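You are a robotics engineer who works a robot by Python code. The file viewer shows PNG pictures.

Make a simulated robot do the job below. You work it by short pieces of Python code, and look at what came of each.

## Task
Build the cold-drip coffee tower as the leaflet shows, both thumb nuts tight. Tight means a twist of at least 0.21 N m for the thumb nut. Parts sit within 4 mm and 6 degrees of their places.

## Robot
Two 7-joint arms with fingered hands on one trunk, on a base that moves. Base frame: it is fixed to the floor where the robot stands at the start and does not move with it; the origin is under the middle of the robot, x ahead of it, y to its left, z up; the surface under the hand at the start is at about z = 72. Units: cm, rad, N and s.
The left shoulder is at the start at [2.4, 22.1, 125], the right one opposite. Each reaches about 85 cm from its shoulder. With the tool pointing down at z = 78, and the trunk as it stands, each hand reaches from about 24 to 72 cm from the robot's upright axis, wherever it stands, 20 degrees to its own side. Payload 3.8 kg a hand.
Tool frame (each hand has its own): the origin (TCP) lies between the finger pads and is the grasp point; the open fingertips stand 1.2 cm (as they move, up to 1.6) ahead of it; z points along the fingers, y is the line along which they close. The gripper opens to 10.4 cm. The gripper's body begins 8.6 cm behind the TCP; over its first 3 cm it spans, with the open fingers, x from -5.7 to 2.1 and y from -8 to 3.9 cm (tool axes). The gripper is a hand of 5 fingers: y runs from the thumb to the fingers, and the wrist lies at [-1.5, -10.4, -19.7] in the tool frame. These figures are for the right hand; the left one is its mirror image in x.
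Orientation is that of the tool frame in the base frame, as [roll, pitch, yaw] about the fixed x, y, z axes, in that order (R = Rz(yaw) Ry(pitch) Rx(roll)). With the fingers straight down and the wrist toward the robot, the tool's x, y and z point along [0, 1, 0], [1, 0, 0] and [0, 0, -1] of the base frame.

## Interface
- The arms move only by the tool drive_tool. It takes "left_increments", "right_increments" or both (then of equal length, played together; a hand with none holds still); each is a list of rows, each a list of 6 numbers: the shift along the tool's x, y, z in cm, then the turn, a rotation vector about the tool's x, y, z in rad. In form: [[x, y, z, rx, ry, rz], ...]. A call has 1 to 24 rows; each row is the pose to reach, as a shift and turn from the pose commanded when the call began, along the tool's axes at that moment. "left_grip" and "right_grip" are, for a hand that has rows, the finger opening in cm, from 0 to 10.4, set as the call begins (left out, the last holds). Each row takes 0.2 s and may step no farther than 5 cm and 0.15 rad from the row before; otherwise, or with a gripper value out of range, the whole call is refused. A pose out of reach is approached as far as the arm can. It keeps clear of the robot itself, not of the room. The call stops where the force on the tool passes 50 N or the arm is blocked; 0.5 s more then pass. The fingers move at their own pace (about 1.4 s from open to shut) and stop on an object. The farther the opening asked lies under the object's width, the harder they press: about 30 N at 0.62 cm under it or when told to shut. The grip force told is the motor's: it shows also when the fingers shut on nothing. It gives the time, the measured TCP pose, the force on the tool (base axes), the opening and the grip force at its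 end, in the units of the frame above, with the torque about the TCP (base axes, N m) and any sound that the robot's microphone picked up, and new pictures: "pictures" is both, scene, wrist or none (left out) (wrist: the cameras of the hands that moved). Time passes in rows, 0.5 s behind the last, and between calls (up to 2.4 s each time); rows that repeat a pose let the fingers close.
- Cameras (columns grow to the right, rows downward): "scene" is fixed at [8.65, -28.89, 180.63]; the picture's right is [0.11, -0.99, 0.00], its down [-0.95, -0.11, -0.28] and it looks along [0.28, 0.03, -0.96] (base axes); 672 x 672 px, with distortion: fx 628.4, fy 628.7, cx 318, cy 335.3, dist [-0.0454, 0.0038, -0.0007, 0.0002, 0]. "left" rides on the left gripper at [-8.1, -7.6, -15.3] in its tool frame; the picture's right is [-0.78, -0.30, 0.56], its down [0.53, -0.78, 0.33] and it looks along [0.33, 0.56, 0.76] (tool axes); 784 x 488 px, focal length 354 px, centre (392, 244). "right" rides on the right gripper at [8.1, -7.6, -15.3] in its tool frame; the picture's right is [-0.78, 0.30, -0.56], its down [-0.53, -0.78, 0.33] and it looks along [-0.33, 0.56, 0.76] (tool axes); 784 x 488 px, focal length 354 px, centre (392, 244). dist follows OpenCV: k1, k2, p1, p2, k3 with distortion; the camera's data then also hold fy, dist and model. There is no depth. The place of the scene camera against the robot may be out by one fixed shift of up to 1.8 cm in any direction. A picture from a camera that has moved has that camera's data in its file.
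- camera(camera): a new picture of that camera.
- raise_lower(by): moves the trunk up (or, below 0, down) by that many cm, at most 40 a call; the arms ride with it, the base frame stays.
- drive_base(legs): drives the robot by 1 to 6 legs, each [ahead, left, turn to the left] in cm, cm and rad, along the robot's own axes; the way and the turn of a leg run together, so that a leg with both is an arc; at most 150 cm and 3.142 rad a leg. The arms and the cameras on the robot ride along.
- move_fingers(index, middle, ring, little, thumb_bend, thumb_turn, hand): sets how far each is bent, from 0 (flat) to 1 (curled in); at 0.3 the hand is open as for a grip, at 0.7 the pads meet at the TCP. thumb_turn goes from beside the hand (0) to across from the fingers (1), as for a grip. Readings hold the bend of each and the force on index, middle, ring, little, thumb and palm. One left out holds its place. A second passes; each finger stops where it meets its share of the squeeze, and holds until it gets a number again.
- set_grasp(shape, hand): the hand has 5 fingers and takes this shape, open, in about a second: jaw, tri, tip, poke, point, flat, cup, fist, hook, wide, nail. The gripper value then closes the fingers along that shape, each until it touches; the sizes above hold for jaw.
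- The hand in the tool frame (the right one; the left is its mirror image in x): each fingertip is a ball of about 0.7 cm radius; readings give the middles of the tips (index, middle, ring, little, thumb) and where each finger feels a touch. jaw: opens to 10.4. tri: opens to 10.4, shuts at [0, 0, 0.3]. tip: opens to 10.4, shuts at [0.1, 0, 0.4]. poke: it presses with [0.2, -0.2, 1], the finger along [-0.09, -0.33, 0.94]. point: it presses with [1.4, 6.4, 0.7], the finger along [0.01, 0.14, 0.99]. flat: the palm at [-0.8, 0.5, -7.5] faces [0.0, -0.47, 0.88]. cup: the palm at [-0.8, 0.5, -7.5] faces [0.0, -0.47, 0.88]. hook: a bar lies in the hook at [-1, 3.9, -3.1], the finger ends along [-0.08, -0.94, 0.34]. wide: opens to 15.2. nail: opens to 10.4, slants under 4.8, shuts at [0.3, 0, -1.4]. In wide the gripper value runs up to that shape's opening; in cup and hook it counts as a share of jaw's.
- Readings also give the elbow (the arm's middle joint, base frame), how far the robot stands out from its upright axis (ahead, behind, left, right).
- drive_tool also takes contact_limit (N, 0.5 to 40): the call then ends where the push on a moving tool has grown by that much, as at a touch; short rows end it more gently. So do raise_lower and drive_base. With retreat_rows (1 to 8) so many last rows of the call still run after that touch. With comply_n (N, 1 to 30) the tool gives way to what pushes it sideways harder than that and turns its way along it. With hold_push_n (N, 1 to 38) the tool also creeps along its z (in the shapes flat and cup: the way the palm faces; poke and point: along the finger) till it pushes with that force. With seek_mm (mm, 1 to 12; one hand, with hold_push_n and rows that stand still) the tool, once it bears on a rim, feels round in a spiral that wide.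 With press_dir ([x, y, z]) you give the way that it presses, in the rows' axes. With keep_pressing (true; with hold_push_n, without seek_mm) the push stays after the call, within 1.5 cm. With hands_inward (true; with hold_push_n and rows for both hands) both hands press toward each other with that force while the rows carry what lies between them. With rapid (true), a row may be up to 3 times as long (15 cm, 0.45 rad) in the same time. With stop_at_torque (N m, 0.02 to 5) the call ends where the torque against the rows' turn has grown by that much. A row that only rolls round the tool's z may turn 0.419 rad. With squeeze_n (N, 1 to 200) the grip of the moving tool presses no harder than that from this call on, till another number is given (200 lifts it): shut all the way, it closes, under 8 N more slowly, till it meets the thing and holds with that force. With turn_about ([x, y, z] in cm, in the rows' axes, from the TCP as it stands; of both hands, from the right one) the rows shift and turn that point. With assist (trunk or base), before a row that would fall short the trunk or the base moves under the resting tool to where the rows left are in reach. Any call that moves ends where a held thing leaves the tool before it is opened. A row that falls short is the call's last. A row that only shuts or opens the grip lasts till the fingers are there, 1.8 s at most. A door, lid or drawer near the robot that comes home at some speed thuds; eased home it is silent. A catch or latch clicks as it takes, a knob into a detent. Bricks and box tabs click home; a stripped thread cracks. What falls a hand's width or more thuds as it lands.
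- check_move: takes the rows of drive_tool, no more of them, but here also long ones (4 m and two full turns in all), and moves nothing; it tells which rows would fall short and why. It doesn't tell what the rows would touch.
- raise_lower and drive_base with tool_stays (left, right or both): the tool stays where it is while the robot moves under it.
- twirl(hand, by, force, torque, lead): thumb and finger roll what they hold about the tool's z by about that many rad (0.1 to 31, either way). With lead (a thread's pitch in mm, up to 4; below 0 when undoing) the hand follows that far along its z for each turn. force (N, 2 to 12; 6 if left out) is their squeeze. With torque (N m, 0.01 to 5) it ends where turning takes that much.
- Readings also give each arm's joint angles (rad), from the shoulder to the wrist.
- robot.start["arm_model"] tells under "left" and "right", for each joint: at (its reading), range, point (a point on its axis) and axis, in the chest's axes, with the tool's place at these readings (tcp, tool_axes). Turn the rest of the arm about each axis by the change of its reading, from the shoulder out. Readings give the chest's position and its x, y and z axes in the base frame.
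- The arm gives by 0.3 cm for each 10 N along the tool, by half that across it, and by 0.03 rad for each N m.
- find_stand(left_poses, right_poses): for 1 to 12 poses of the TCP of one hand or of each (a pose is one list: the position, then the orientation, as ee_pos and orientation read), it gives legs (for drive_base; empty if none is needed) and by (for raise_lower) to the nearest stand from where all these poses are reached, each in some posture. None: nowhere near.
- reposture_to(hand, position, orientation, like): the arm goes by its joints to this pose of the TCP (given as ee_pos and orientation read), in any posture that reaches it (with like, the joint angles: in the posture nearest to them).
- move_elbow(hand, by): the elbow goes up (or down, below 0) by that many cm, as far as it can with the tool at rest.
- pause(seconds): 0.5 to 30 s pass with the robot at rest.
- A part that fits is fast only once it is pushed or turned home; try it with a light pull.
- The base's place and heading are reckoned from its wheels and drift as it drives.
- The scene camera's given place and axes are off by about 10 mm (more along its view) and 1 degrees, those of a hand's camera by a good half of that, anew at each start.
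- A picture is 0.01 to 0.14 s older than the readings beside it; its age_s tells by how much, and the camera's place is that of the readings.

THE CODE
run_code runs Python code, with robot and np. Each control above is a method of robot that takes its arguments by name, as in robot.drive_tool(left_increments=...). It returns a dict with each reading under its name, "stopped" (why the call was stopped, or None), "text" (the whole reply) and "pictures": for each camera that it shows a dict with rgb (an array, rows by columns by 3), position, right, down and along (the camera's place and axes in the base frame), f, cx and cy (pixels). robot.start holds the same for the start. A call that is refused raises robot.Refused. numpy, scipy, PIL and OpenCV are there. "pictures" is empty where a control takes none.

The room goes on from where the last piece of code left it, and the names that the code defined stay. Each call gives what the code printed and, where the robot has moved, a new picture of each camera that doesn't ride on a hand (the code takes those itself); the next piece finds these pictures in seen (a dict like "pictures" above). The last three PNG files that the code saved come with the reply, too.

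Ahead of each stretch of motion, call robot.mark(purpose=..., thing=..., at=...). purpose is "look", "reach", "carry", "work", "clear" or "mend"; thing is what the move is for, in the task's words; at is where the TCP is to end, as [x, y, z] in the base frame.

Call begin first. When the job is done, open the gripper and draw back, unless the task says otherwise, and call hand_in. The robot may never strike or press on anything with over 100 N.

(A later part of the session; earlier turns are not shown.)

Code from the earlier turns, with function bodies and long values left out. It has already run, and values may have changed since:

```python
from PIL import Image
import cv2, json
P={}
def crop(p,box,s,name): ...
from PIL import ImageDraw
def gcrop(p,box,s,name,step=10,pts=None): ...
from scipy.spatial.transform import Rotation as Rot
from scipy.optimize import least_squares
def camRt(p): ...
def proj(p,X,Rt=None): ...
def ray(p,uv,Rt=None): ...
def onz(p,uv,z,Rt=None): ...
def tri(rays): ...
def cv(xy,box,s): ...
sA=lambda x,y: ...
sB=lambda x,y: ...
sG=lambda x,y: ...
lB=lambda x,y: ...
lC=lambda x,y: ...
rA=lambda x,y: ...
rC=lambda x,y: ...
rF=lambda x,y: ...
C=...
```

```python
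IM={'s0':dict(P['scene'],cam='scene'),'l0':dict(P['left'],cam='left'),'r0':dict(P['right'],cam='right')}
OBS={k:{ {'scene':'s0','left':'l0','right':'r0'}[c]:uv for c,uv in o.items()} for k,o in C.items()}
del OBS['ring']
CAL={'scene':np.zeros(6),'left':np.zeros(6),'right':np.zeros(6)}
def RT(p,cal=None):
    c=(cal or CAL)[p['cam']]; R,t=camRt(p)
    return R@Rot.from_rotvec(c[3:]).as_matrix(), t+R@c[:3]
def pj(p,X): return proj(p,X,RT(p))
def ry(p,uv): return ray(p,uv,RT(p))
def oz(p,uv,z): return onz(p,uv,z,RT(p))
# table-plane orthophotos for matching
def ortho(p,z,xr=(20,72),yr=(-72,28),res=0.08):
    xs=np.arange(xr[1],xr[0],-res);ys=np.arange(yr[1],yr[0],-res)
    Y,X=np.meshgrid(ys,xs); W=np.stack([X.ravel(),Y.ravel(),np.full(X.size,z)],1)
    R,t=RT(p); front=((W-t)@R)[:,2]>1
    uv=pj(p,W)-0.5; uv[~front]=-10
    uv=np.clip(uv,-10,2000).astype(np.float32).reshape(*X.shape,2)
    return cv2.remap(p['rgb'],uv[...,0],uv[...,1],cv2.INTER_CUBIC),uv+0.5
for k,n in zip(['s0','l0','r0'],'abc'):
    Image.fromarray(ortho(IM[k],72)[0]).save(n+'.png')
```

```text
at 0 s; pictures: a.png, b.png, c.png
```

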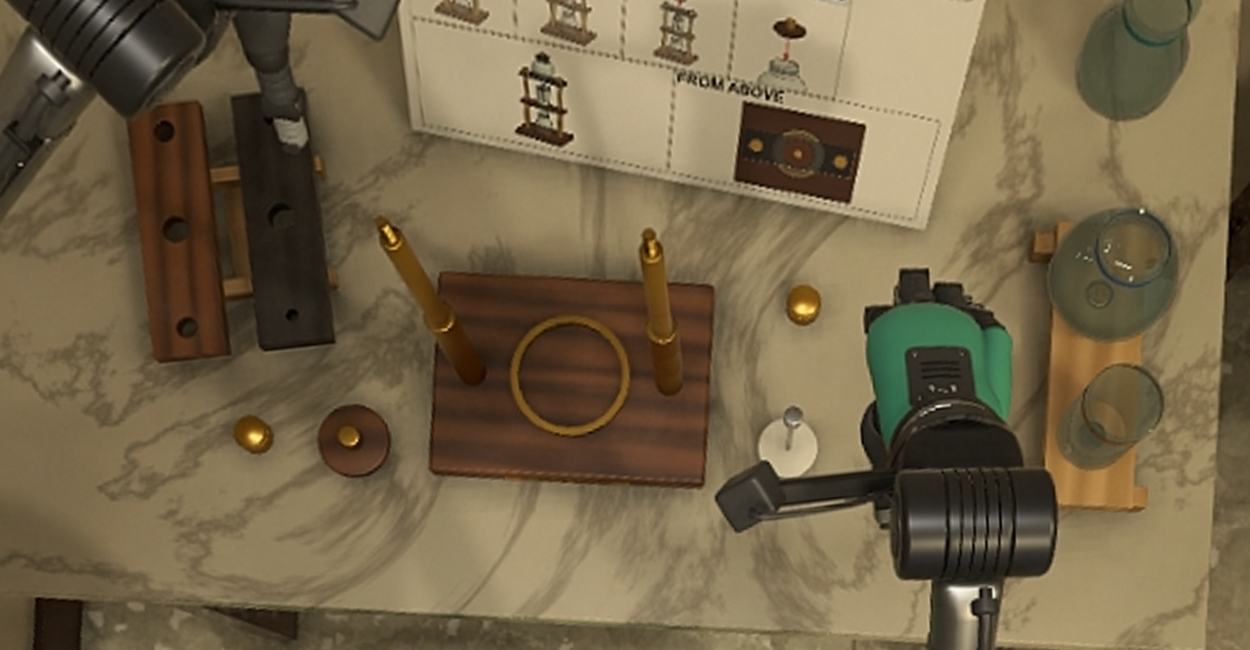

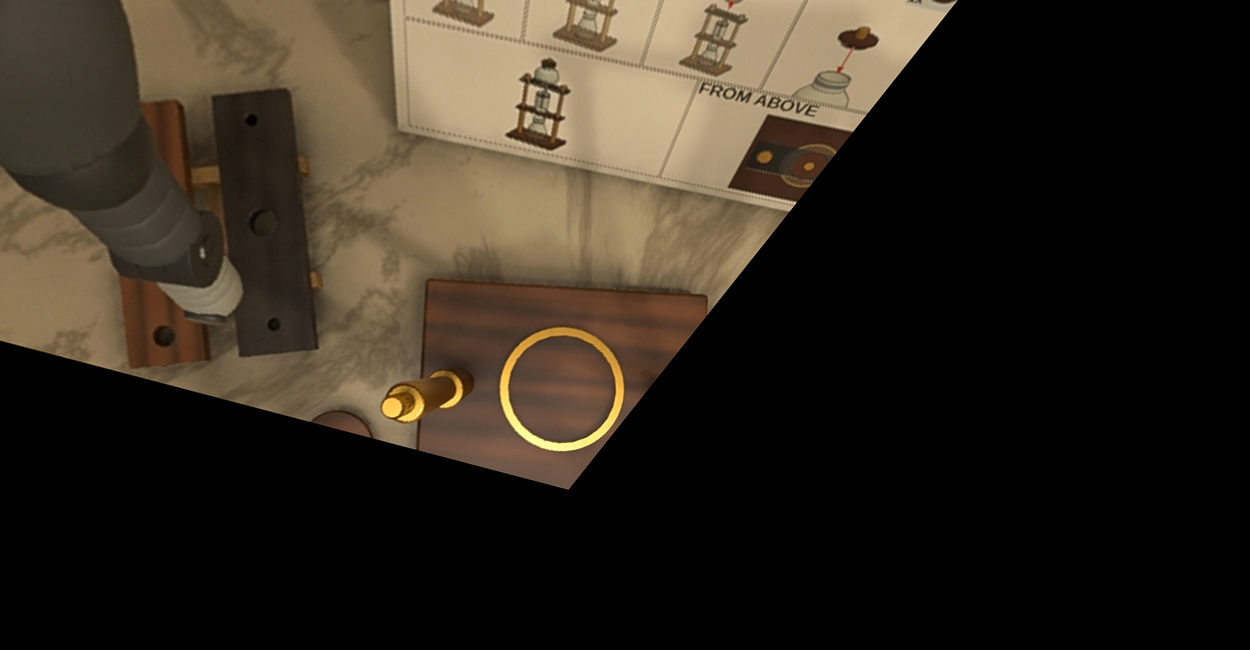

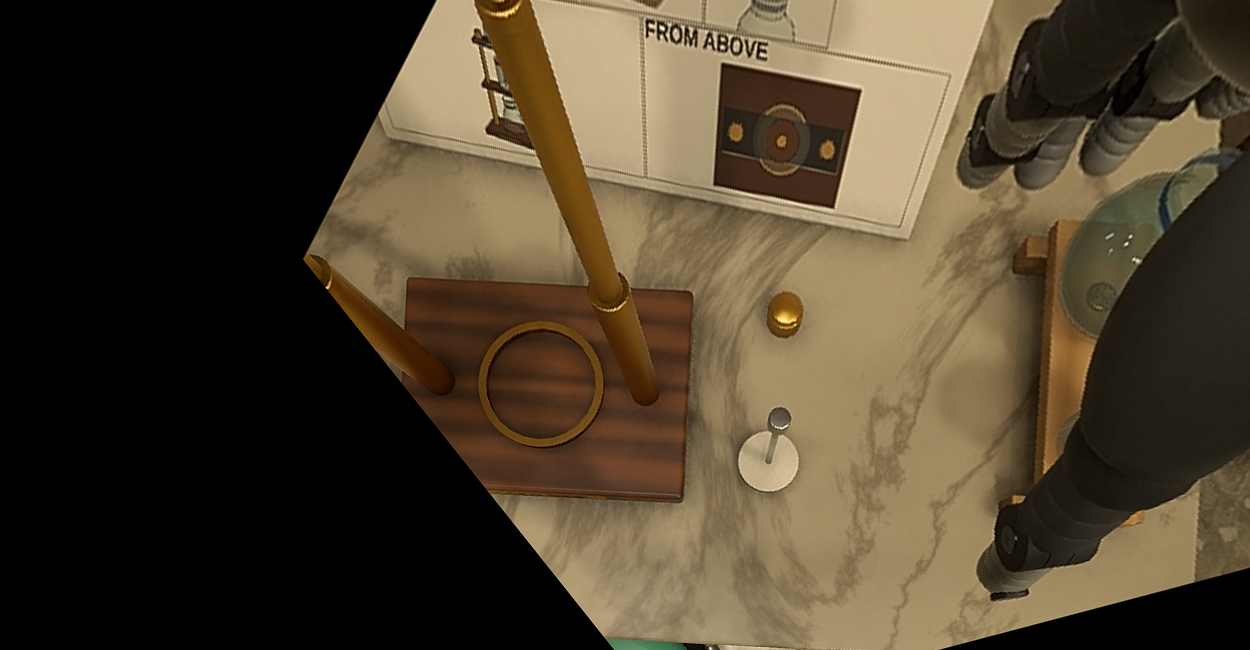

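```python
def rays(p,uv,cal=None):
    R,t=RT(p,cal); uv=np.atleast_2d(np.array(uv,float))
    x=np.stack([(uv[:,0]-p['cx'])/p['f'],(uv[:,1]-p['cy'])/p.get('fy',p['f'])],1)
    if 'dist' in p: x=cv2.undistortPoints(x[:,None,:],np.eye(3),np.array(p['dist'],float))[:,0]
    d=np.c_[x,np.ones(len(x))]@R.T
    return t,d/np.linalg.norm(d,axis=1)[:,None]
G={'zt':72.0,'leaf':None}
def plane_img(p,O,U,V,nu,nv,res):
    a,b=np.meshgrid(np.arange(nu)*res,np.arange(nv)*res)
    W=O+a.reshape(-1,1)*U+b.reshape(-1,1)*V
    R,t=RT(p); c=(W-t)@R; front=(c[:,2]>1)&(np.abs(c[:,0])<1.3*c[:,2])&(np.abs(c[:,1])<1.3*c[:,2])
    uv=pj(p,W); uv[~front]=-10
    uv=np.clip(uv,-10,2000).astype(np.float32).reshape(nv,nu,2)
    h,w=p['rgb'].shape[:2]
    ok=(uv[...,0]>2)&(uv[...,0]<w-2)&(uv[...,1]>2)&(uv[...,1]<h-2)
    im=cv2.remap(p['rgb'],uv[...,0]-0.5,uv[...,1]-0.5,cv2.INTER_CUBIC)
    return im,ok,(lambda q:pj(p,O+q[0]*res*U+q[1]*res*V)[0])
def hp(im,s=1.2):
    g=np.log(cv2.cvtColor(im,cv2.COLOR_RGB2GRAY).astype(np.float32)+8)
    return cv2.GaussianBlur(g,(0,0),s)-cv2.GaussianBlur(g,(0,0),8)
def tablemask(im):
    f=cv2.GaussianBlur(im,(0,0),1).astype(float);r,g,b=f[...,0],f[...,1],f[...,2]
    return (g>62)&(r/(g+1)>1.02)&(r/(g+1)<1.3)&(b/(g+1)>0.55)&(b/(g+1)<0.85)
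def match(a,b,kind='table',srch=30,hw=22,thr=0.75):
    pa,pb=IM[a],IM[b]; res=0.08
    if kind=='table': args=(np.array([72,28,G['zt']]),np.array([0,-1.,0]),np.array([-1.,0,0]),1250,650,res)
    else: args=G['leaf']+(res,)
    A,oa,fa=plane_img(pa,*args);B,ob,fb=plane_img(pb,*args)
    if kind=='table':
        Y,X=np.meshgrid(28-np.arange(1250)*res,72-np.arange(650)*res)
        reg=(X>25.5+0.045*Y)&(Y>-67)&~((X>60.3+0.19*(Y+4))&(Y<-1)&(Y>-53))
        oa=oa&tablemask(A)&reg; ob=ob&tablemask(B)&reg
    A,B=hp(A),hp(B); out=[]
    for y in range(hw+srch,A.shape[0]-hw-srch,hw):
        for x in range(hw+srch,A.shape[1]-hw-srch,hw):
            if not oa[y-hw:y+hw+1,x-hw:x+hw+1].all() or not ob[y,x]: continue
            T=A[y-hw:y+hw+1,x-hw:x+hw+1]
            if T.std()<0.012: continue
            S=cv2.matchTemplate(B[y-hw-srch:y+hw+srch+1,x-hw-srch:x+hw+srch+1],T,cv2.TM_CCOEFF_NORMED)
            j,i=np.unravel_index(S.argmax(),S.shape)
            if S[j,i]<thr or min(i,j)<1 or max(i,j)>=2*srch: continue
            H=np.array([[S[j,i+1]+S[j,i-1]-2*S[j,i],(S[j+1,i+1]+S[j-1,i-1]-S[j+1,i-1]-S[j-1,i+1])/4],[0,S[j+1,i]+S[j-1,i]-2*S[j,i]]]);H[1,0]=H[0,1]
            if np.linalg.eigvalsh(-H)[0]<0.012: continue
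            d=-np.linalg.solve(H,[(S[j,i+1]-S[j,i-1])/2,(S[j+1,i]-S[j-1,i])/2])
            xb,yb=x+i-srch,y+j-srch
            if not ob[yb-hw:yb+hw+1,xb-hw:xb+hw+1].all(): continue
            out.append(np.r_[fa((x,y)),fb((xb+d[0],yb+d[1]))])
    return np.array(out).reshape(-1,4)
MT={}
for a,b in [('s0','l0'),('s0','r0'),('l0','r0')]:
    MT[a,b,'table']=match(a,b,srch=35,thr=0.7); print(a,b,len(MT[a,b,'table']))
LP=np.array([60.,0.19,0.55]) # leaflet plane x = a + b*(y+4) + c*(z-72)
def hitplane(t,d,kind,zt,lp):
    if kind=='table': n=np.array([0,0,1.]);c=zt
    else: n=np.array([1,-lp[1],-lp[2]]);c=lp[0]+4*lp[1]-72*lp[2]
    return t+d*((c-t@n)/(d@n))[:,None]
VERT=[('postLtop','postLsh2'),('postLsh2','postLsh1'),('postRsh2','postRsh1')]
LEV=[('postLsh2','postRsh2'),('postLsh1','postRsh1'),('baseFL','baseFR'),('baseFR','baseNR')]
ZT=[72,0.7]
EXTRA=[]
def BA(verbose=True):
    global LP,PT
    names=[k for k in OBS if len(OBS[k])>1]
    X0=[tri([ry(IM[i],uv) for i,uv in OBS[k].items()])[0] for k in names]
    for n,k in enumerate(names):
        if 'PT' in globals() and k in PT: X0[n]=PT[k]
    x0=np.r_[CAL['scene'],CAL['left'],CAL['right'],G['zt'],LP,np.ravel(X0)]
    def f(x,parts=False):
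        cal={'scene':x[:6],'left':x[6:12],'right':x[12:18]};zt=x[18];lp=x[19:22];X=dict(zip(names,x[22:].reshape(-1,3)))
        rt={i:RT(p,cal) for i,p in IM.items()}
        r={}
        r['prior']=np.r_[x[:3]/1.4,x[3:6]/0.015,x[6:9]/0.45,x[9:12]/0.009,x[12:15]/0.45,x[15:18]/0.009,(zt-ZT[0])/ZT[1],(lp-[60,.19,.55])/5]
        for (a,b,kind),m in MT.items():
            if len(m)==0: continue
            t,d=rays(IM[a],m[:,:2],cal);W=hitplane(t,d,kind,zt,lp)
            r[a,b,kind]=(proj(IM[b],W,rt[b])-m[:,2:]).ravel()/(0.5*max(1,np.sqrt(len(m)/25)))
        for k in names: r[k]=np.concatenate([proj(IM[i],X[k],rt[i])[0]-uv for i,uv in OBS[k].items()])/0.6
        r['vert']=np.concatenate([(X[a]-X[b])[:2]/0.05 for a,b in VERT]); r['lev']=np.array([(X[a]-X[b])[2]/0.05 for a,b in LEV])
        r['extra']=np.concatenate([np.atleast_1d(e(X,rt,zt)) for e in EXTRA]+[np.zeros(1)])
        return r if parts else np.concatenate(list(r.values()))
    s=least_squares(f,x0,loss='soft_l1',f_scale=1.5,x_scale='jac',max_nfev=60);x=s.x
    CAL.update(scene=x[:6],left=x[6:12],right=x[12:18]);G['zt']=x[18];LP=x[19:22];PT=dict(zip(names,x[22:].reshape(-1,3)))
    sd=np.sqrt(np.diag(np.linalg.pinv(s.jac.T@s.jac)))
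    if verbose:
        print(CAL,G['zt'],LP);print('sd',sd[:19]);r=f(x,True)
        for k,v in r.items():
            print(k,PT.get(k,len(v)//2),'rms %.2f med %.2f'%(np.sqrt(np.mean(v**2)),np.median(np.abs(v))), sd[22+3*names.index(k):25+3*names.index(k)] if k in PT else '')
PT={'baseNR':np.array([34,-28,74.]),'filtdisc':np.array([36,-34,72.3]),'filtknob':np.array([36,-34,79.])}
BA()
```

```text
s0 l0 29
s0 r0 35
l0 r0 18
{'scene': array([-0.272,  0.383, -0.304, -0.002, -0.012,  0.008]), 'left': array([-0.249,  0.2  , -0.086, -0.01 ,  0.004,  0.003]), 'right': array([ 0.116,  0.106,  0.499,  0.002, -0.004,  0.007])} 72.32070914406819 [60.    0.19  0.55]
sd [0.438 0.433 0.898 0.004 0.003 0.006 0.385 0.354 0.325 0.005 0.003 0.005 0.331 0.349 0.353 0.004 0.004 0.005 0.572]
prior 11 rms 0.51 med 0.29 
('s0', 'l0', 'table') 29 rms 0.48 med 0.26 
('s0', 'r0', 'table') 35 rms 2.43 med 0.19 
('l0', 'r0', 'table') 18 rms 0.31 med 0.15 
baseFL [48.732 -6.023 74.226] rms 0.55 med 0.56 [0.443 0.416 0.565]
baseFR [ 47.529 -27.606  74.21 ] rms 0.54 med 0.16 [0.424 0.368 0.566]
baseNR [ 32.075 -26.6    74.21 ] rms 0.87 med 0.51 [0.371 0.35  0.568]
leafBL [60.554 -3.729 73.037] rms 0.04 med 0.02 [0.542 0.458 0.598]
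leafBR [ 52.381 -44.295  72.761] rms 0.15 med 0.16 [0.546 0.471 0.746]
leafTR [ 66.797 -47.301  98.538] rms 0.21 med 0.19 [0.588 0.503 0.394]
leafTL [75.212 -6.702 98.48 ] rms 0.28 med 0.20 [0.706 0.477 0.466]
nutL_pic [ 57.296 -30.821  76.716] rms 0.16 med 0.11 [0.492 0.397 0.549]
lid_pic [ 56.614 -34.057  76.72 ] rms 0.22 med 0.16 [0.489 0.408 0.548]
nutR_pic [ 56.044 -37.3    76.535] rms 0.18 med 0.16 [0.555 0.424 0.665]
nutR [ 46.072 -34.507  74.321] rms 0.30 med 0.24 [0.534 0.393 0.86 ]
filtknob [ 35.412 -33.416  81.154] rms 0.01 med 0.01 [0.538 0.378 1.208]
filtdisc [ 35.948 -33.525  69.681] rms 0.09 med 0.09 [0.844 0.415 2.745]
postLtop [ 40.933  -8.657 102.524] rms 0.19 med 0.14 [0.37  0.379 0.397]
postLsh2 [ 40.912  -8.681 100.223] rms 0.40 med 0.29 [0.372 0.378 0.36 ]
postLsh1 [40.913 -8.728 86.722] rms 1.65 med 0.86 [0.377 0.381 0.444]
postRsh2 [ 39.97  -23.957 100.226] rms 1.07 med 0.72 [0.369 0.343 0.358]
postRsh1 [ 39.969 -23.977  86.727] rms 0.83 med 0.74 [0.37  0.344 0.446]
blkN [45.213  5.348 75.119] rms 0.33 med 0.27 [0.449 0.515 0.705]
blkM [52.767  6.019 75.503] rms 0.36 med 0.35 [0.524 0.566 0.863]
brnN [44.315 13.669 75.071] rms 0.21 med 0.23 [0.467 0.593 0.672]
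blkNL [42.761  8.041 74.773] rms 0.31 med 0.28 [0.444 0.534 0.677]
blkFL [62.542 10.294 74.441] rms 0.36 med 0.35 [0.758 0.738 1.232]
vert 3 rms 0.49 med 0.41 
lev 2 rms 0.18 med 0.08 
extra 0 rms 0.00 med 0.00
at 0 s; pictures: none, as the robot has not moved
```

```python
def circ(c,r,n=48,ax=None):
    a=np.linspace(0,2*np.pi,n,endpoint=False)
    u,v=(np.array([1.,0,0]),np.array([0,1.,0])) if ax is None else ax
    return np.array(c)+r*(np.outer(np.cos(a),u)+np.outer(np.sin(a),v))
def show(p,box,s,name,W=(),step=10,gain=1):
    pts=[pj(p,w)-0.5 for w in W]
    q=p if gain==1 else np.clip(p['rgb']*float(gain),0,255).astype(np.uint8)
    gcrop(q,box,s,name,step,np.vstack(pts) if pts else None)
s0=IM['s0'];r0=IM['r0'];l0=IM['l0'];zt=G['zt']
def vfit(p,uvb,zb,uvt):
    b=oz(p,uvb,zb);t,d=ry(p,uvt);s=(b-t)[:2]@d[:2]/(d[:2]@d[:2]);return b,t+s*d
print('carafe',vfit(s0,sG(345,297),zt+0.3,sG(417,196)),vfit(s0,sG(345,297),zt+0.3,sG(436,169)))
print('globe',tri([ry(s0,sG(284,733)),ry(r0,rF(654,464))]))
print('globe',vfit(s0,sG(284,733),74,sG(359,650)))
print('cyl',vfit(s0,sG(258,1034),76,sG(328,972)))
print('filter',vfit(s0,sB(1197,805),zt+0.3,sB(1212,748)),vfit(r0,rA(961,1204),zt+0.3,rA(1052,1118)))
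print('lid',vfit(s0,sB(392,703),zt+1.2,sB(383,692)))
print('nutL',oz(s0,sB(210,669),zt+1.2))
for k,q in dict(brnN=(130,472),brnM=(148,308),brnF=(163,150),blkN=(321,471),blkM=(335,305)).items(): print(k,oz(s0,sB(*q),75.2))
print(oz(l0,lB(201,240),75.2),oz(l0,lB(303,432),75.2),oz(l0,lB(424,662),75.2))
b=oz(s0,sG(345,297),zt+.3)
show(s0,(480,170,570,260),12,'a.png',[circ(b,3.7),circ([b[0],b[1],81.8],2.35),circ([b[0],b[1],84],2.45)])
show(s0,(475,265,565,415),8,'b.png')
show(r0,(390,240,520,450),6,'c.png')
```

```text
carafe (array([ 64.877, -60.027,  72.621]), array([ 64.814, -60.141,  80.789])) (array([ 64.877, -60.027,  72.621]), array([ 64.801, -60.163,  82.789]))
globe (array([ 46.246, -57.379,  75.372]), [0.01, 0.01])
globe (array([ 46.732, -57.757,  74.   ]), array([ 46.723, -57.769,  82.792]))
cyl (array([ 35.074, -56.614,  76.   ]), array([ 35.165, -56.525,  84.39 ]))
filter (array([ 35.203, -33.409,  72.621]), array([ 35.209, -33.379,  81.903])) (array([ 35.104, -33.302,  72.621]), array([ 35.096, -33.334,  82.007]))
lid (array([35.73 ,  0.992, 73.521]), array([35.732,  0.989, 75.194]))
nutL [36.378  9.061 73.521]
brnN [44.291 13.651 75.2  ]
brnM [51.941 14.416 75.2  ]
brnF [59.59  15.301 75.2  ]
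blkN [45.2    5.381 75.2  ]
blkM [52.921  6.18  75.2  ]
[60.502  6.956 75.2  ] [52.823  6.102 75.2  ] [45.204  5.289 75.2  ]
at 0 s; pictures: a.png, b.png, c.png
```

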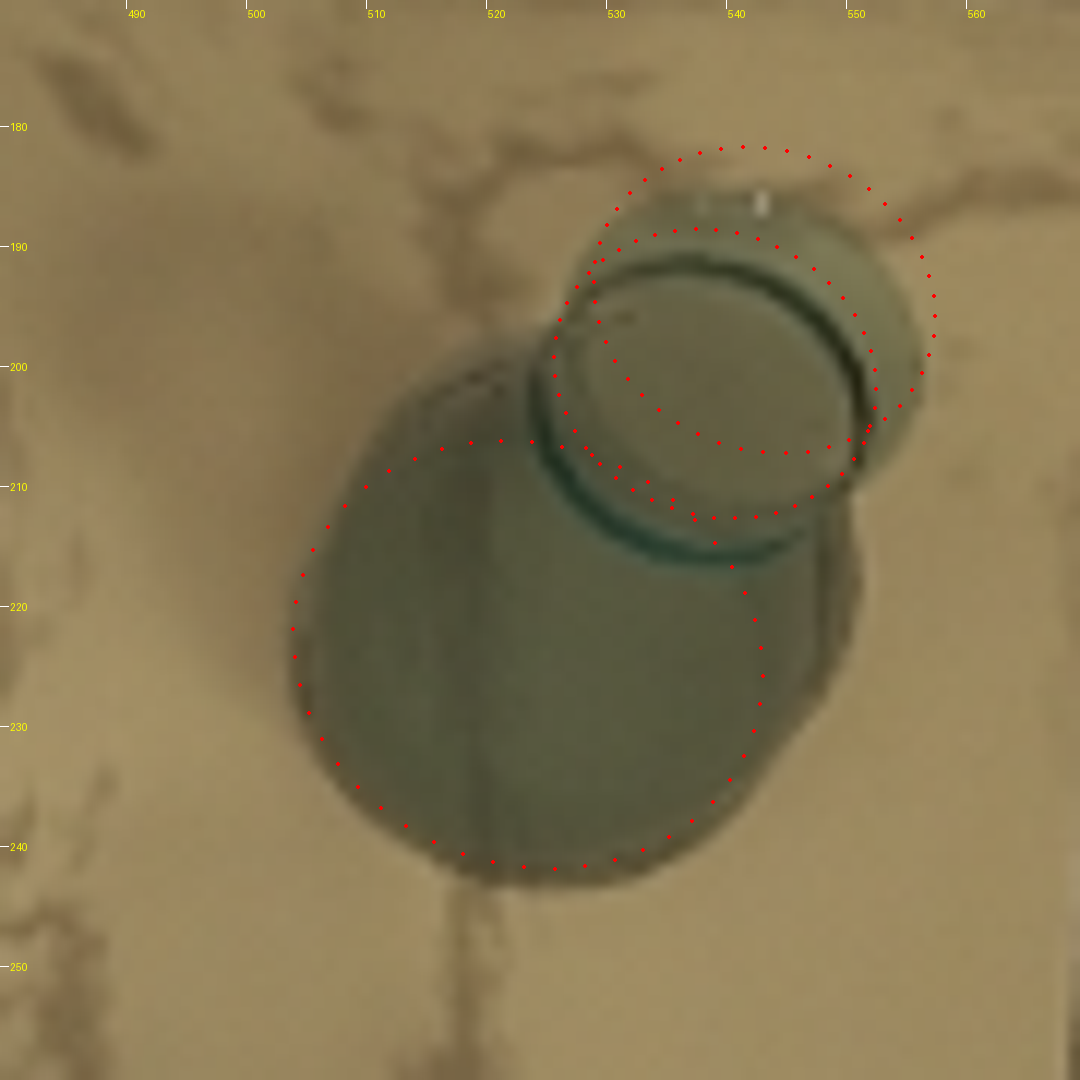

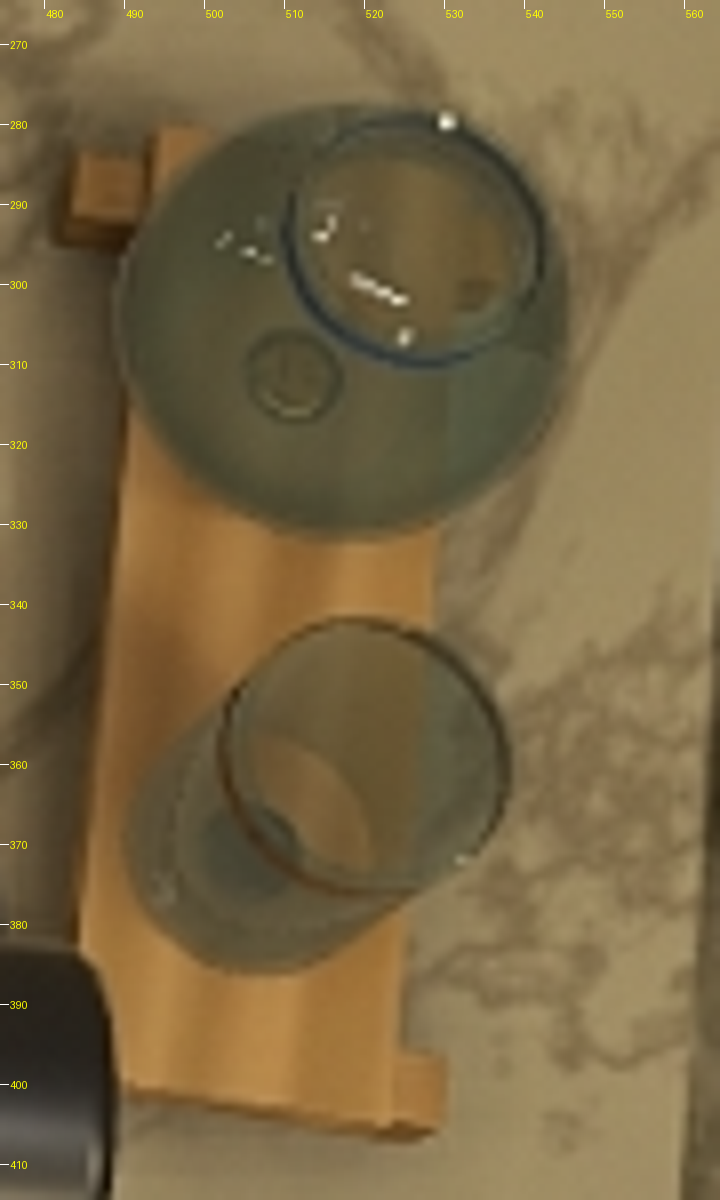

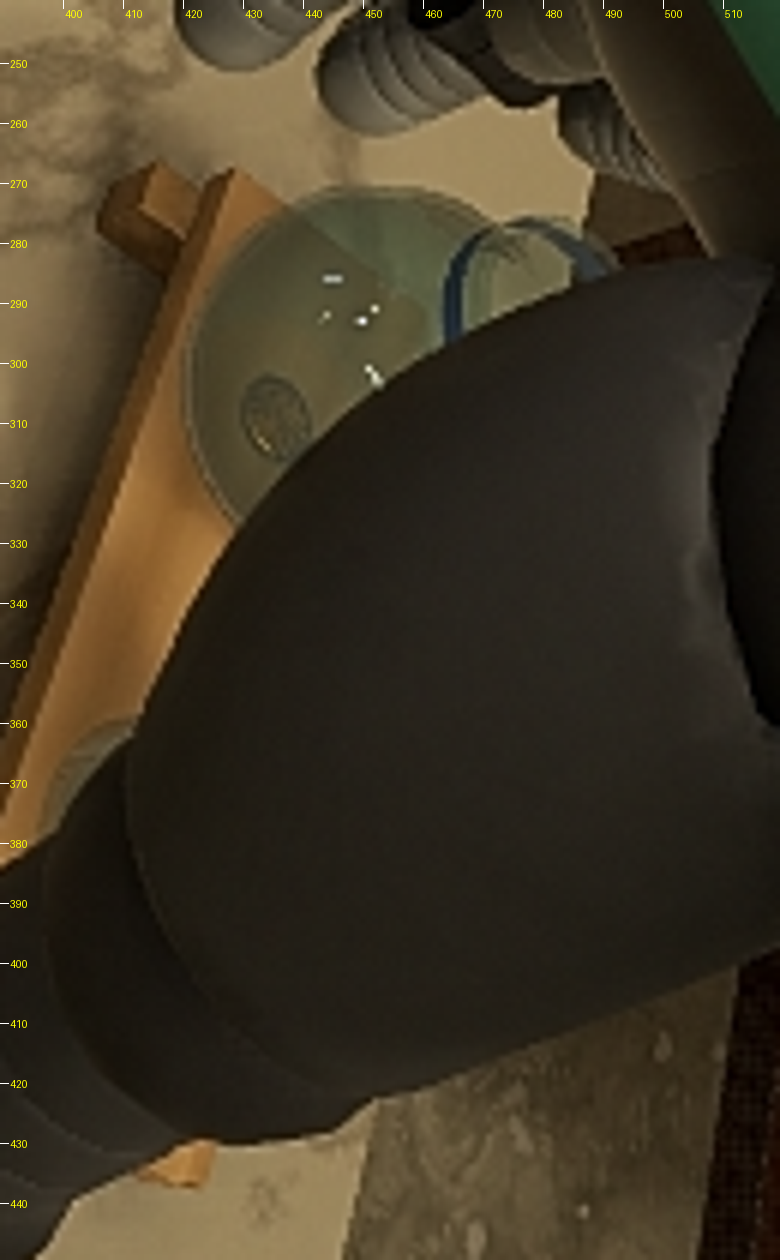

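```python
from scipy.spatial.transform import Slerp
S=dict(robot.start)
def upd(r):
    S.update({k:v for k,v in r.items() if k!='pictures'}); return r
def pose(h): return np.array(S[h+'_ee_pos'],float),Rot.from_euler('xyz',S[h+'_orientation'])
R0=Rot.from_matrix(np.array([[0,1,0],[1,0,0],[0,0,-1.]]).T)
def down(yaw=0,pitch=0,roll=0):
    # yaw deg about base z (0: wrist toward robot); pitch>0 tips the fingers forward
    return Rot.from_euler('z',yaw,degrees=True)*Rot.from_euler('y',-pitch,degrees=True)*Rot.from_euler('x',roll,degrees=True)*R0
def rel(h,p,R):
    p0,Q=pose(h); return [float(v) for v in np.r_[Q.inv().apply(np.array(p)-p0),(Q.inv()*R).as_rotvec()]]
def P6(p,R): return [float(v) for v in np.r_[p,R.as_euler('xyz')]]
def chk(h,wps):
    r=robot.check_move(**{h+'_increments':[rel(h,p,R) for p,R in wps]}); print(r['text']); return r
for yaw in [0,-20,-35,-50]:
    print('yaw',yaw); chk('right',[([64.8,-60.1,92],down(yaw)),([64.8,-60.1,81],down(yaw))])
poses=[P6([64.8,-60.1,81],down(-30)),P6([64.8,-60.1,90],down(-30)),P6([40.4,-16.3,83],down(-3.5))]
print(robot.find_stand(right_poses=poses)['text'])
print('tower');chk('right',[([40.4,-32,112],down(-3.5)),([40.4,-16.3,112],down(-3.5)),([40.4,-16.3,118],down(-3.5)),([40.4,-16.3,100],down(-3.5)),([40.4,-16.3,83],down(-3.5))])
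chk('left',[([52,14.4,90],down(-84)),([52,14.4,75],down(-84)),([52,14.4,90],down(-84)),([45,0,106],down(-40)),([40.4,-16.3,106],down(-3.5)),([40.4,-16.3,87],down(-3.5))])
```

```text
yaw 0
right hand would fall short: row 1, 2 (row 1: the arm is stretched; short by 4.3 cm and 0.0 rad; the last pose is in reach with the trunk moved by -15.0 cm; with assist the robot looks for a place from which the rows are in reach)
right fingertips at the last pose, as now bent (base frame): [[70.5, -59.5, 80.7], [70.6, -61.2, 80.6], [70.6, -62.9, 81.0], [70.4, -64.4, 82.9], [58.8, -60.1, 80.8]]
yaw -20
right hand would fall short: row 1, 2 (row 1: the arm is stretched; short by 2.4 cm and 0.017 rad; the last pose is in reach with the trunk moved by -20.0 cm; with assist the robot looks for a place from which the rows are in reach)
right fingertips at the last pose, as now bent (base frame): [[70.4, -61.5, 80.7], [69.9, -63.2, 80.6], [69.3, -64.8, 81.0], [68.6, -66.1, 82.9], [59.2, -58.1, 80.8]]
yaw -35
right hand would fall short: row 1, 2 (row 1: the arm is stretched; short by 1.7 cm and 0.017 rad; the last pose is in reach with the trunk moved by -20.0 cm; with assist the robot looks for a place from which the rows are in reach)
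right fingertips at the last pose, as now bent (base frame): [[69.8, -62.9, 80.7], [68.9, -64.4, 80.6], [68.0, -65.8, 81.0], [67.0, -66.9, 82.9], [59.9, -56.7, 80.8]]
yaw -50
right hand would fall short: row 1, 2 (row 1: the arm is stretched; short by 1.8 cm and 0.035 rad; the last pose is in reach with the trunk moved by -20.0 cm; with assist the robot looks for a place from which the rows are in reach)
right fingertips at the last pose, as now bent (base frame): [[68.9, -64.2, 80.7], [67.7, -65.3, 80.6], [66.4, -66.4, 81.0], [65.1, -67.2, 82.9], [60.9, -55.6, 80.8]]
legs: [[-7.5, -22.5, 0.0], [0.0, 0.0, 0.262]]
by: -30.0
tower
every row is in reach
right fingertips at the last pose, as now bent (base frame): [[46.1, -16.1, 82.6], [46.1, -17.8, 82.5], [46.0, -19.5, 82.9], [45.7, -21.0, 84.8], [34.4, -16.0, 82.7]]
every row is in reach
left fingertips at the last pose, as now bent (base frame): [[46.2, -17.3, 86.6], [46.4, -15.6, 86.5], [46.6, -14.0, 86.9], [46.4, -12.4, 88.8], [34.6, -16.0, 86.7]]
at 0 s; pictures: scene
```

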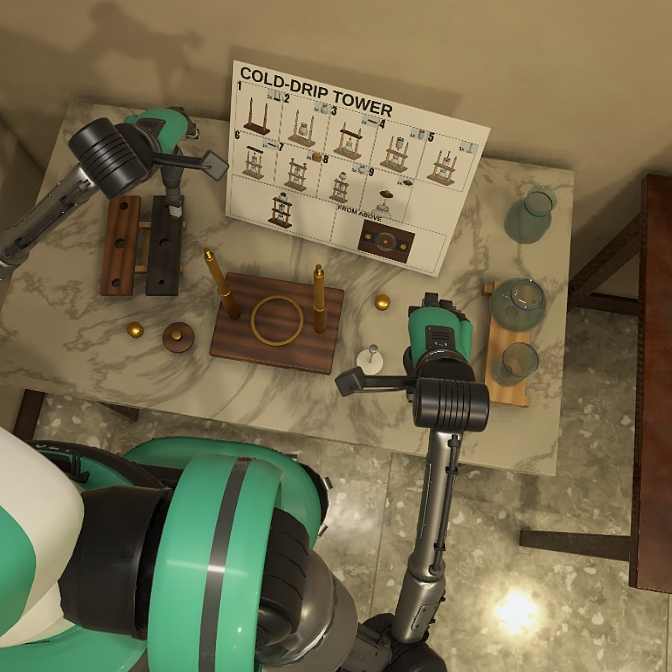

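```python
def path(h,wps,n=None,v=3.5,w=0.11,rnd=0.0):
    p0,Q=pose(h); ps=[p0]+[np.array(p,float) for p,_ in wps]; Rs=[Q]+[R for _,R in wps]
    L=[max(np.linalg.norm(ps[i+1]-ps[i])/v,(Rs[i].inv()*Rs[i+1]).magnitude()/w,1e-3) for i in range(len(wps))]
    T=np.r_[0,np.cumsum(L)]
    if n is None: n=int(min(24,max(2,np.ceil(T[-1]*1.2+0.5))))
    sl=Slerp(T,Rot.concatenate(Rs)); ps=np.array(ps)
    u=np.linspace(0,1,400); sp=np.clip(np.minimum(u,1-u)/0.18,0.15,1); s=np.r_[0,np.cumsum(sp[1:])]; s=s/s[-1]*T[-1]
    rows=[]
    f=lambda t:np.array([np.interp(t,T,ps[:,k]) for k in range(3)])
    for t in np.interp(np.arange(1,n+1)/n,u,s):
        t=min(t,T[-1]); a=min(rnd,t,T[-1]-t)
        p=np.mean([f(t+e) for e in np.linspace(-a,a,9)],0)
        rows.append(rel(h,p,sl(t)))
    return rows
def st(r,hs=('left','right')):
    print('t',r['time'],'stopped:',r['stopped'],{k:v for k,v in r.items() if 'sound' in k or 'hear' in k})
    for h in hs:
        p,R=pose(h);e=(R*R0.inv()).as_euler('xyz',degrees=True)
        print(' ',h,p,'tilt/yaw',e.round(1),'F',S[h+'_wrist_force'],'M',S[h+'_moment'],'open',S[h+'_opening'],'gf',S[h+'_gripper_force'],'ff',S[h+'_finger forces'])
def go(h,wps,grip=None,n=None,v=3.5,w=0.11,rnd=0.0,hold=0,**kw):
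    rows=path(h,wps,n,v,w,rnd); rows+= [rows[-1]]*hold
    a={h+'_increments':rows}
    if grip is not None: a[h+'_grip']=grip
    r=upd(robot.drive_tool(**a,**kw)); st(r,[h]); return r
def go2(wl,wr,n,lg=None,rg=None,rnd=0.0,**kw):
    a=dict(left_increments=path('left',wl,n,rnd=rnd),right_increments=path('right',wr,n,rnd=rnd))
    if lg is not None:a['left_grip']=lg
    if rg is not None:a['right_grip']=rg
    r=upd(robot.drive_tool(**a,**kw)); st(r); return r
def snap(c,name):
    r=upd(robot.camera(camera=c)); IM[name]=dict(r['pictures'][c],cam=c)
    if c!='scene': IM[name]['tcp']=pose(c); IM[name]['tips']=np.array(S[c+'_fingertips'])
    return IM[name]
def full(p,name,s=1.6,W=()): show(p,(0,0,p['rgb'].shape[1],p['rgb'].shape[0]),s,name,W,step=50)
wl=[([52,14.4,107],down(-84))]; wr=[([56,-57,107],down(-10))]
print(robot.check_move(left_increments=path('left',wl,18),right_increments=path('right',wr,18))['text'])
robot.mark(purpose='reach',thing='carafe',at=[64.8,-60.1,81.5])
r=upd(robot.set_grasp(shape='tri',hand='right')); print(r['right_fingertips'],r['right_bend'])
r=go2(wl,wr,18,lg=6.8,rg=8.0)
print(r['text'])
full(snap('left','l1'),'a.png');full(snap('right','r1'),'b.png')
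```

```text
every row is in reach
left fingertips at the last pose, as now bent (base frame): [[52.1, 8.4, 106.7], [53.8, 8.5, 106.6], [55.5, 8.6, 107.0], [56.9, 9.1, 108.9], [51.4, 20.1, 106.8]]
right fingertips at the last pose, as now bent (base frame): [[61.7, -57.4, 106.7], [61.5, -59.1, 106.6], [61.2, -60.8, 107.0], [60.8, -62.2, 108.9], [50.1, -56.0, 106.8]]
[[0.94, 5.81, 0.27], [-0.9, 5.92, 0.44], [-2.49, -0.78, -4.99], [-3.77, -0.94, -5.59], [-0.03, -5.88, 0.2]] [0.31, 0.3, 0.92, 0.92, 0.3, 0.97]
t 4.9 stopped: None {}
  left [ 52.11  14.28 107.08] tilt/yaw [  0.1   0.1 -83.9] F [0.7, -0.4, -0.1] M [0.0, 0.02, 0.0] open 6.68 gf 0.0 ff [0.0, 0.0, 0.0, 0.0, 0.1, 0.0]
  right [ 55.87 -57.05 106.93] tilt/yaw [ 0.1 -0.1 -9.8] F [0.6, -0.6, 0.4] M [0.0, -0.03, 0.01] open 7.95 gf 0.0 ff [0.0, 0.0, 0.0, 0.0, 0.1, 0.0]
time: 4.9
left_ee_pos: [52.11, 14.28, 107.08]
left_orientation: [-3.139, -0.001, 0.106]
left_wrist_force: [0.7, -0.4, -0.1]
left_moment: [0.0, 0.02, 0.0]
left_opening: 6.68
left_gripper_force: 0.0
left_shape: jaw
left_bend: [0.44, 0.44, 0.44, 0.44, 0.44, 0.99]
left_finger forces: [0.0, 0.0, 0.0, 0.0, 0.1, 0.0]
left_fingertips: [[-0.51, 4.13, 0.36], [1.05, 4.03, 0.37], [2.78, 4.22, 0.01], [4.19, 4.28, -1.34], [0.0, -4.22, 0.25]]
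left_joint angles: [1.023, 0.56, -0.574, 1.468, 1.45, -1.663, -0.826]
left_elbow: [25.14, 36.35, 112.55]
right_ee_pos: [55.87, -57.05, 106.93]
right_orientation: [3.139, -0.001, 1.399]
right_wrist_force: [0.6, -0.6, 0.4]
right_moment: [0.0, -0.03, 0.01]
right_opening: 7.95
right_gripper_force: 0.0
right_shape: tri
right_bend: [0.4, 0.39, 0.95, 0.96, 0.4, 0.99]
right_finger forces: [0.0, 0.0, 0.0, 0.0, 0.1, 0.0]
right_fingertips: [[0.92, 4.51, 0.52], [-0.8, 4.72, 0.41], [-2.48, -0.74, -5.5], [-3.56, -0.82, -6.23], [0.0, -4.84, 0.33]]
right_joint angles: [0.836, 0.941, -0.099, 1.154, 0.867, -1.365, -0.126]
right_elbow: [16.75, -45.46, 114.87]
left joints allow a turn about the tool's z of: [1.92, -3.84]
right joints allow a turn about the tool's z of: [1.745, -0.698]
trunk travel left (down, up): [-32.3, 13.4]
robot x, y, heading: [-0.06, -0.14, 0.003]
stands out: [63.2, 31.6, 44.0, 63.6]
chest position: [-1.58, -0.02, 125.13]
chest axes: [[0.9988, 0.0, -0.0492], [0.0, 1.0, 0.0], [0.0492, 0.0, 0.9988]]
at 5 s; pictures: scene, a.png, b.png
```

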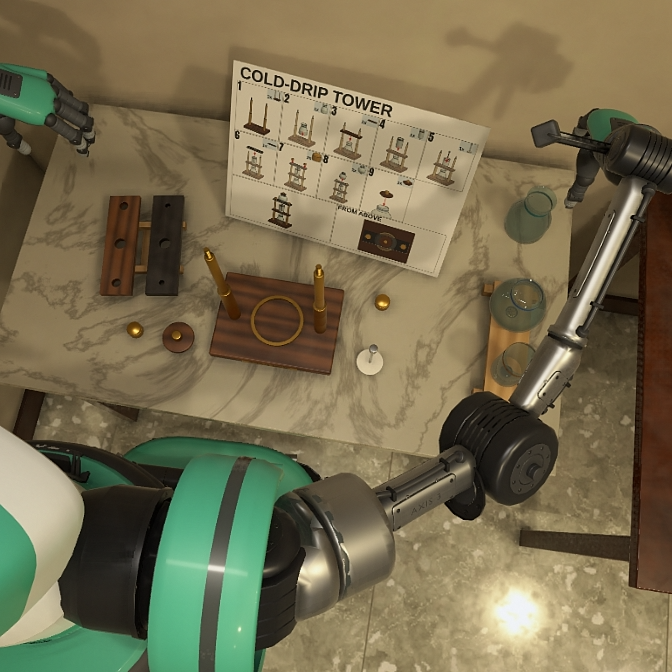

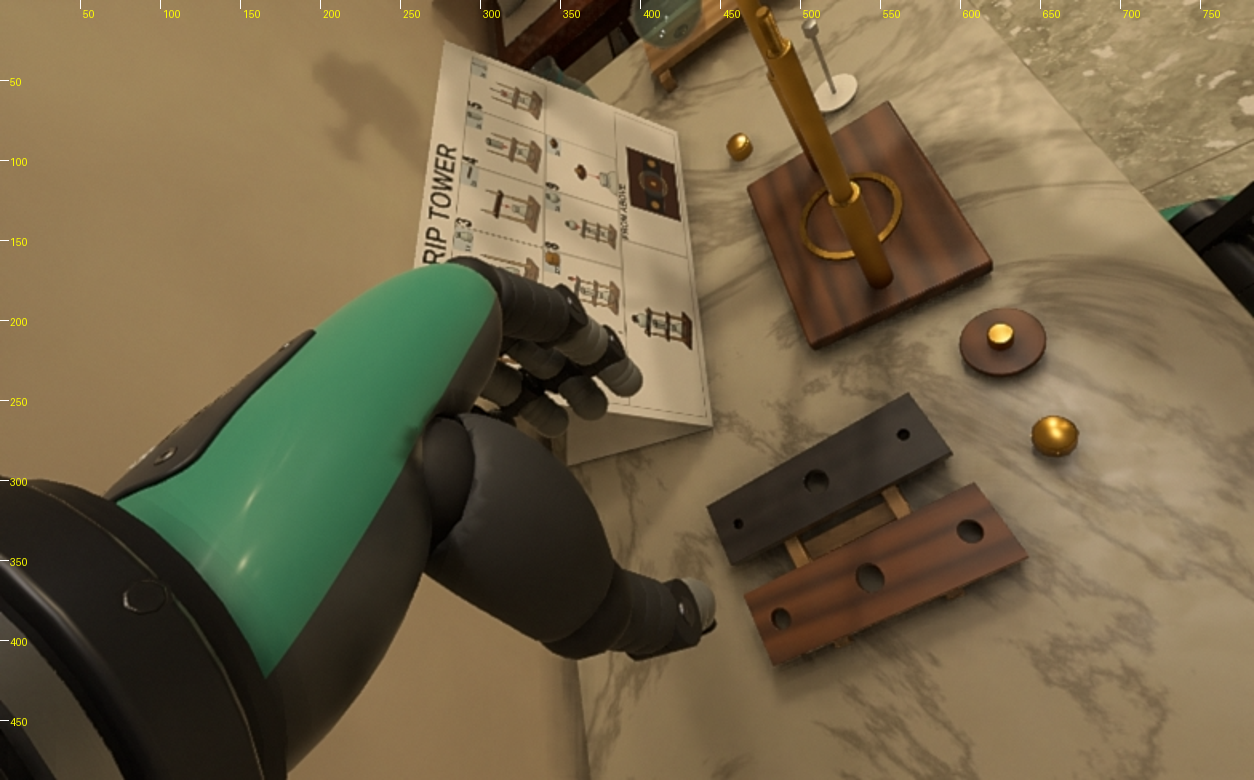

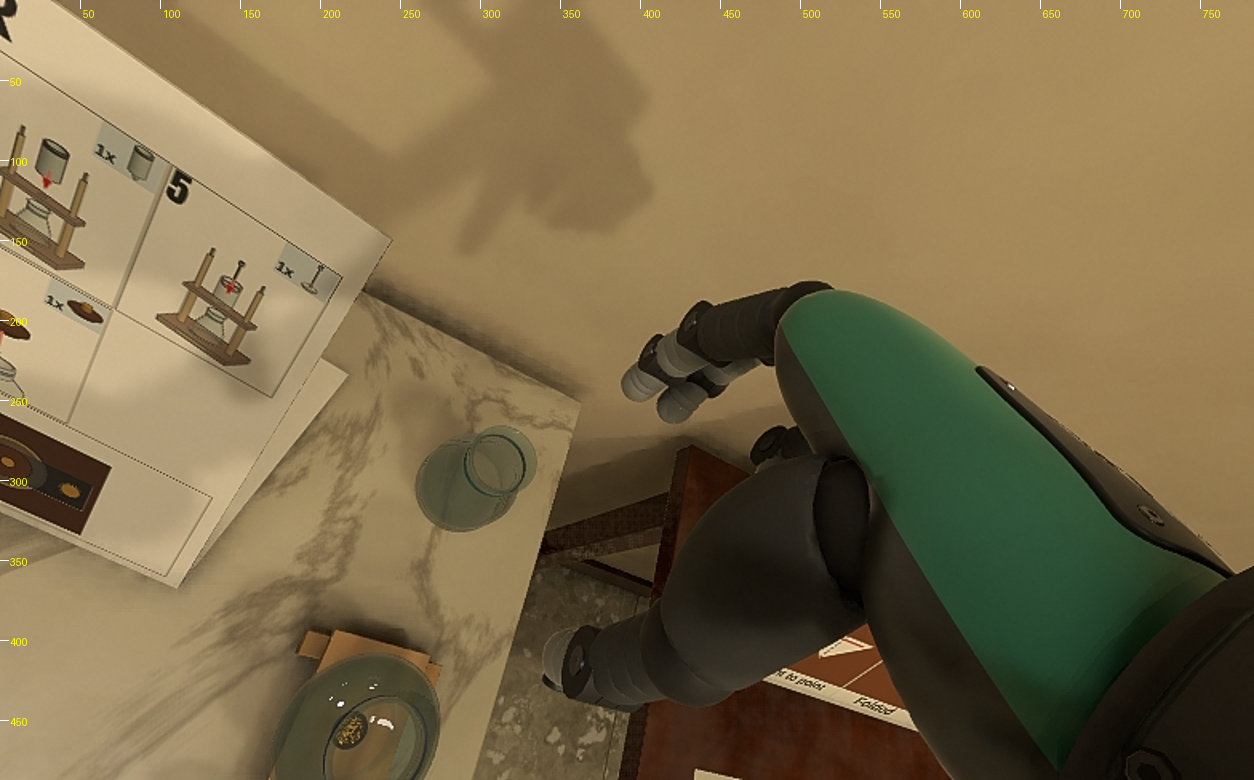

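```python
IM['s1']=dict(seen['scene'],cam='scene')
fF=lambda x,y:(x/1.6,y/1.6)
def setleaf():
    O=PT['leafTL'];U=PT['leafTR']-O;V=PT['leafBL']-O
    G['leaf']=(O,U/np.linalg.norm(U),V/np.linalg.norm(V),int(np.linalg.norm(U)/.08),int(np.linalg.norm(V)/.08))
    A=np.array([PT[k] for k in ['leafTL','leafTR','leafBL','leafBR']])
    return np.linalg.lstsq(np.c_[np.ones(4),A[:,1]+4,A[:,2]-72],A[:,0],rcond=None)[0]
LP=setleaf();print(LP)
for a,b in [('s1','l1'),('s1','r1'),('l0','l1'),('r0','r1'),('r0','l1')]:
    MT[a,b,'table']=match(a,b,srch=20,thr=0.75); print(a,b,len(MT[a,b,'table']))
for a,b in [('s1','l0'),('s1','r0'),('s1','r1'),('r0','r1'),('l0','r0'),('l0','l1'),('s1','l1')]:
    MT[a,b,'leaf']=match(a,b,'leaf',srch=20,thr=0.75); print(a,b,len(MT[a,b,'leaf']))
show(IM['l1'],(420,180,690,430),5,'a.png',step=20)
show(IM['l1'],(400,0,640,230),5,'b.png',step=20)
show(IM['r1'],(160,230,380,488),5,'c.png',step=20)
```

```text
[59.995  0.203  0.591]
s1 l1 128
s1 r1 13
l0 l1 47
r0 r1 5
r0 l1 53
s1 l0 156
s1 r0 106
s1 r1 40
r0 r1 38
l0 r0 56
l0 l1 92
s1 l1 155
at 5 s; pictures: a.png, b.png, c.png
```

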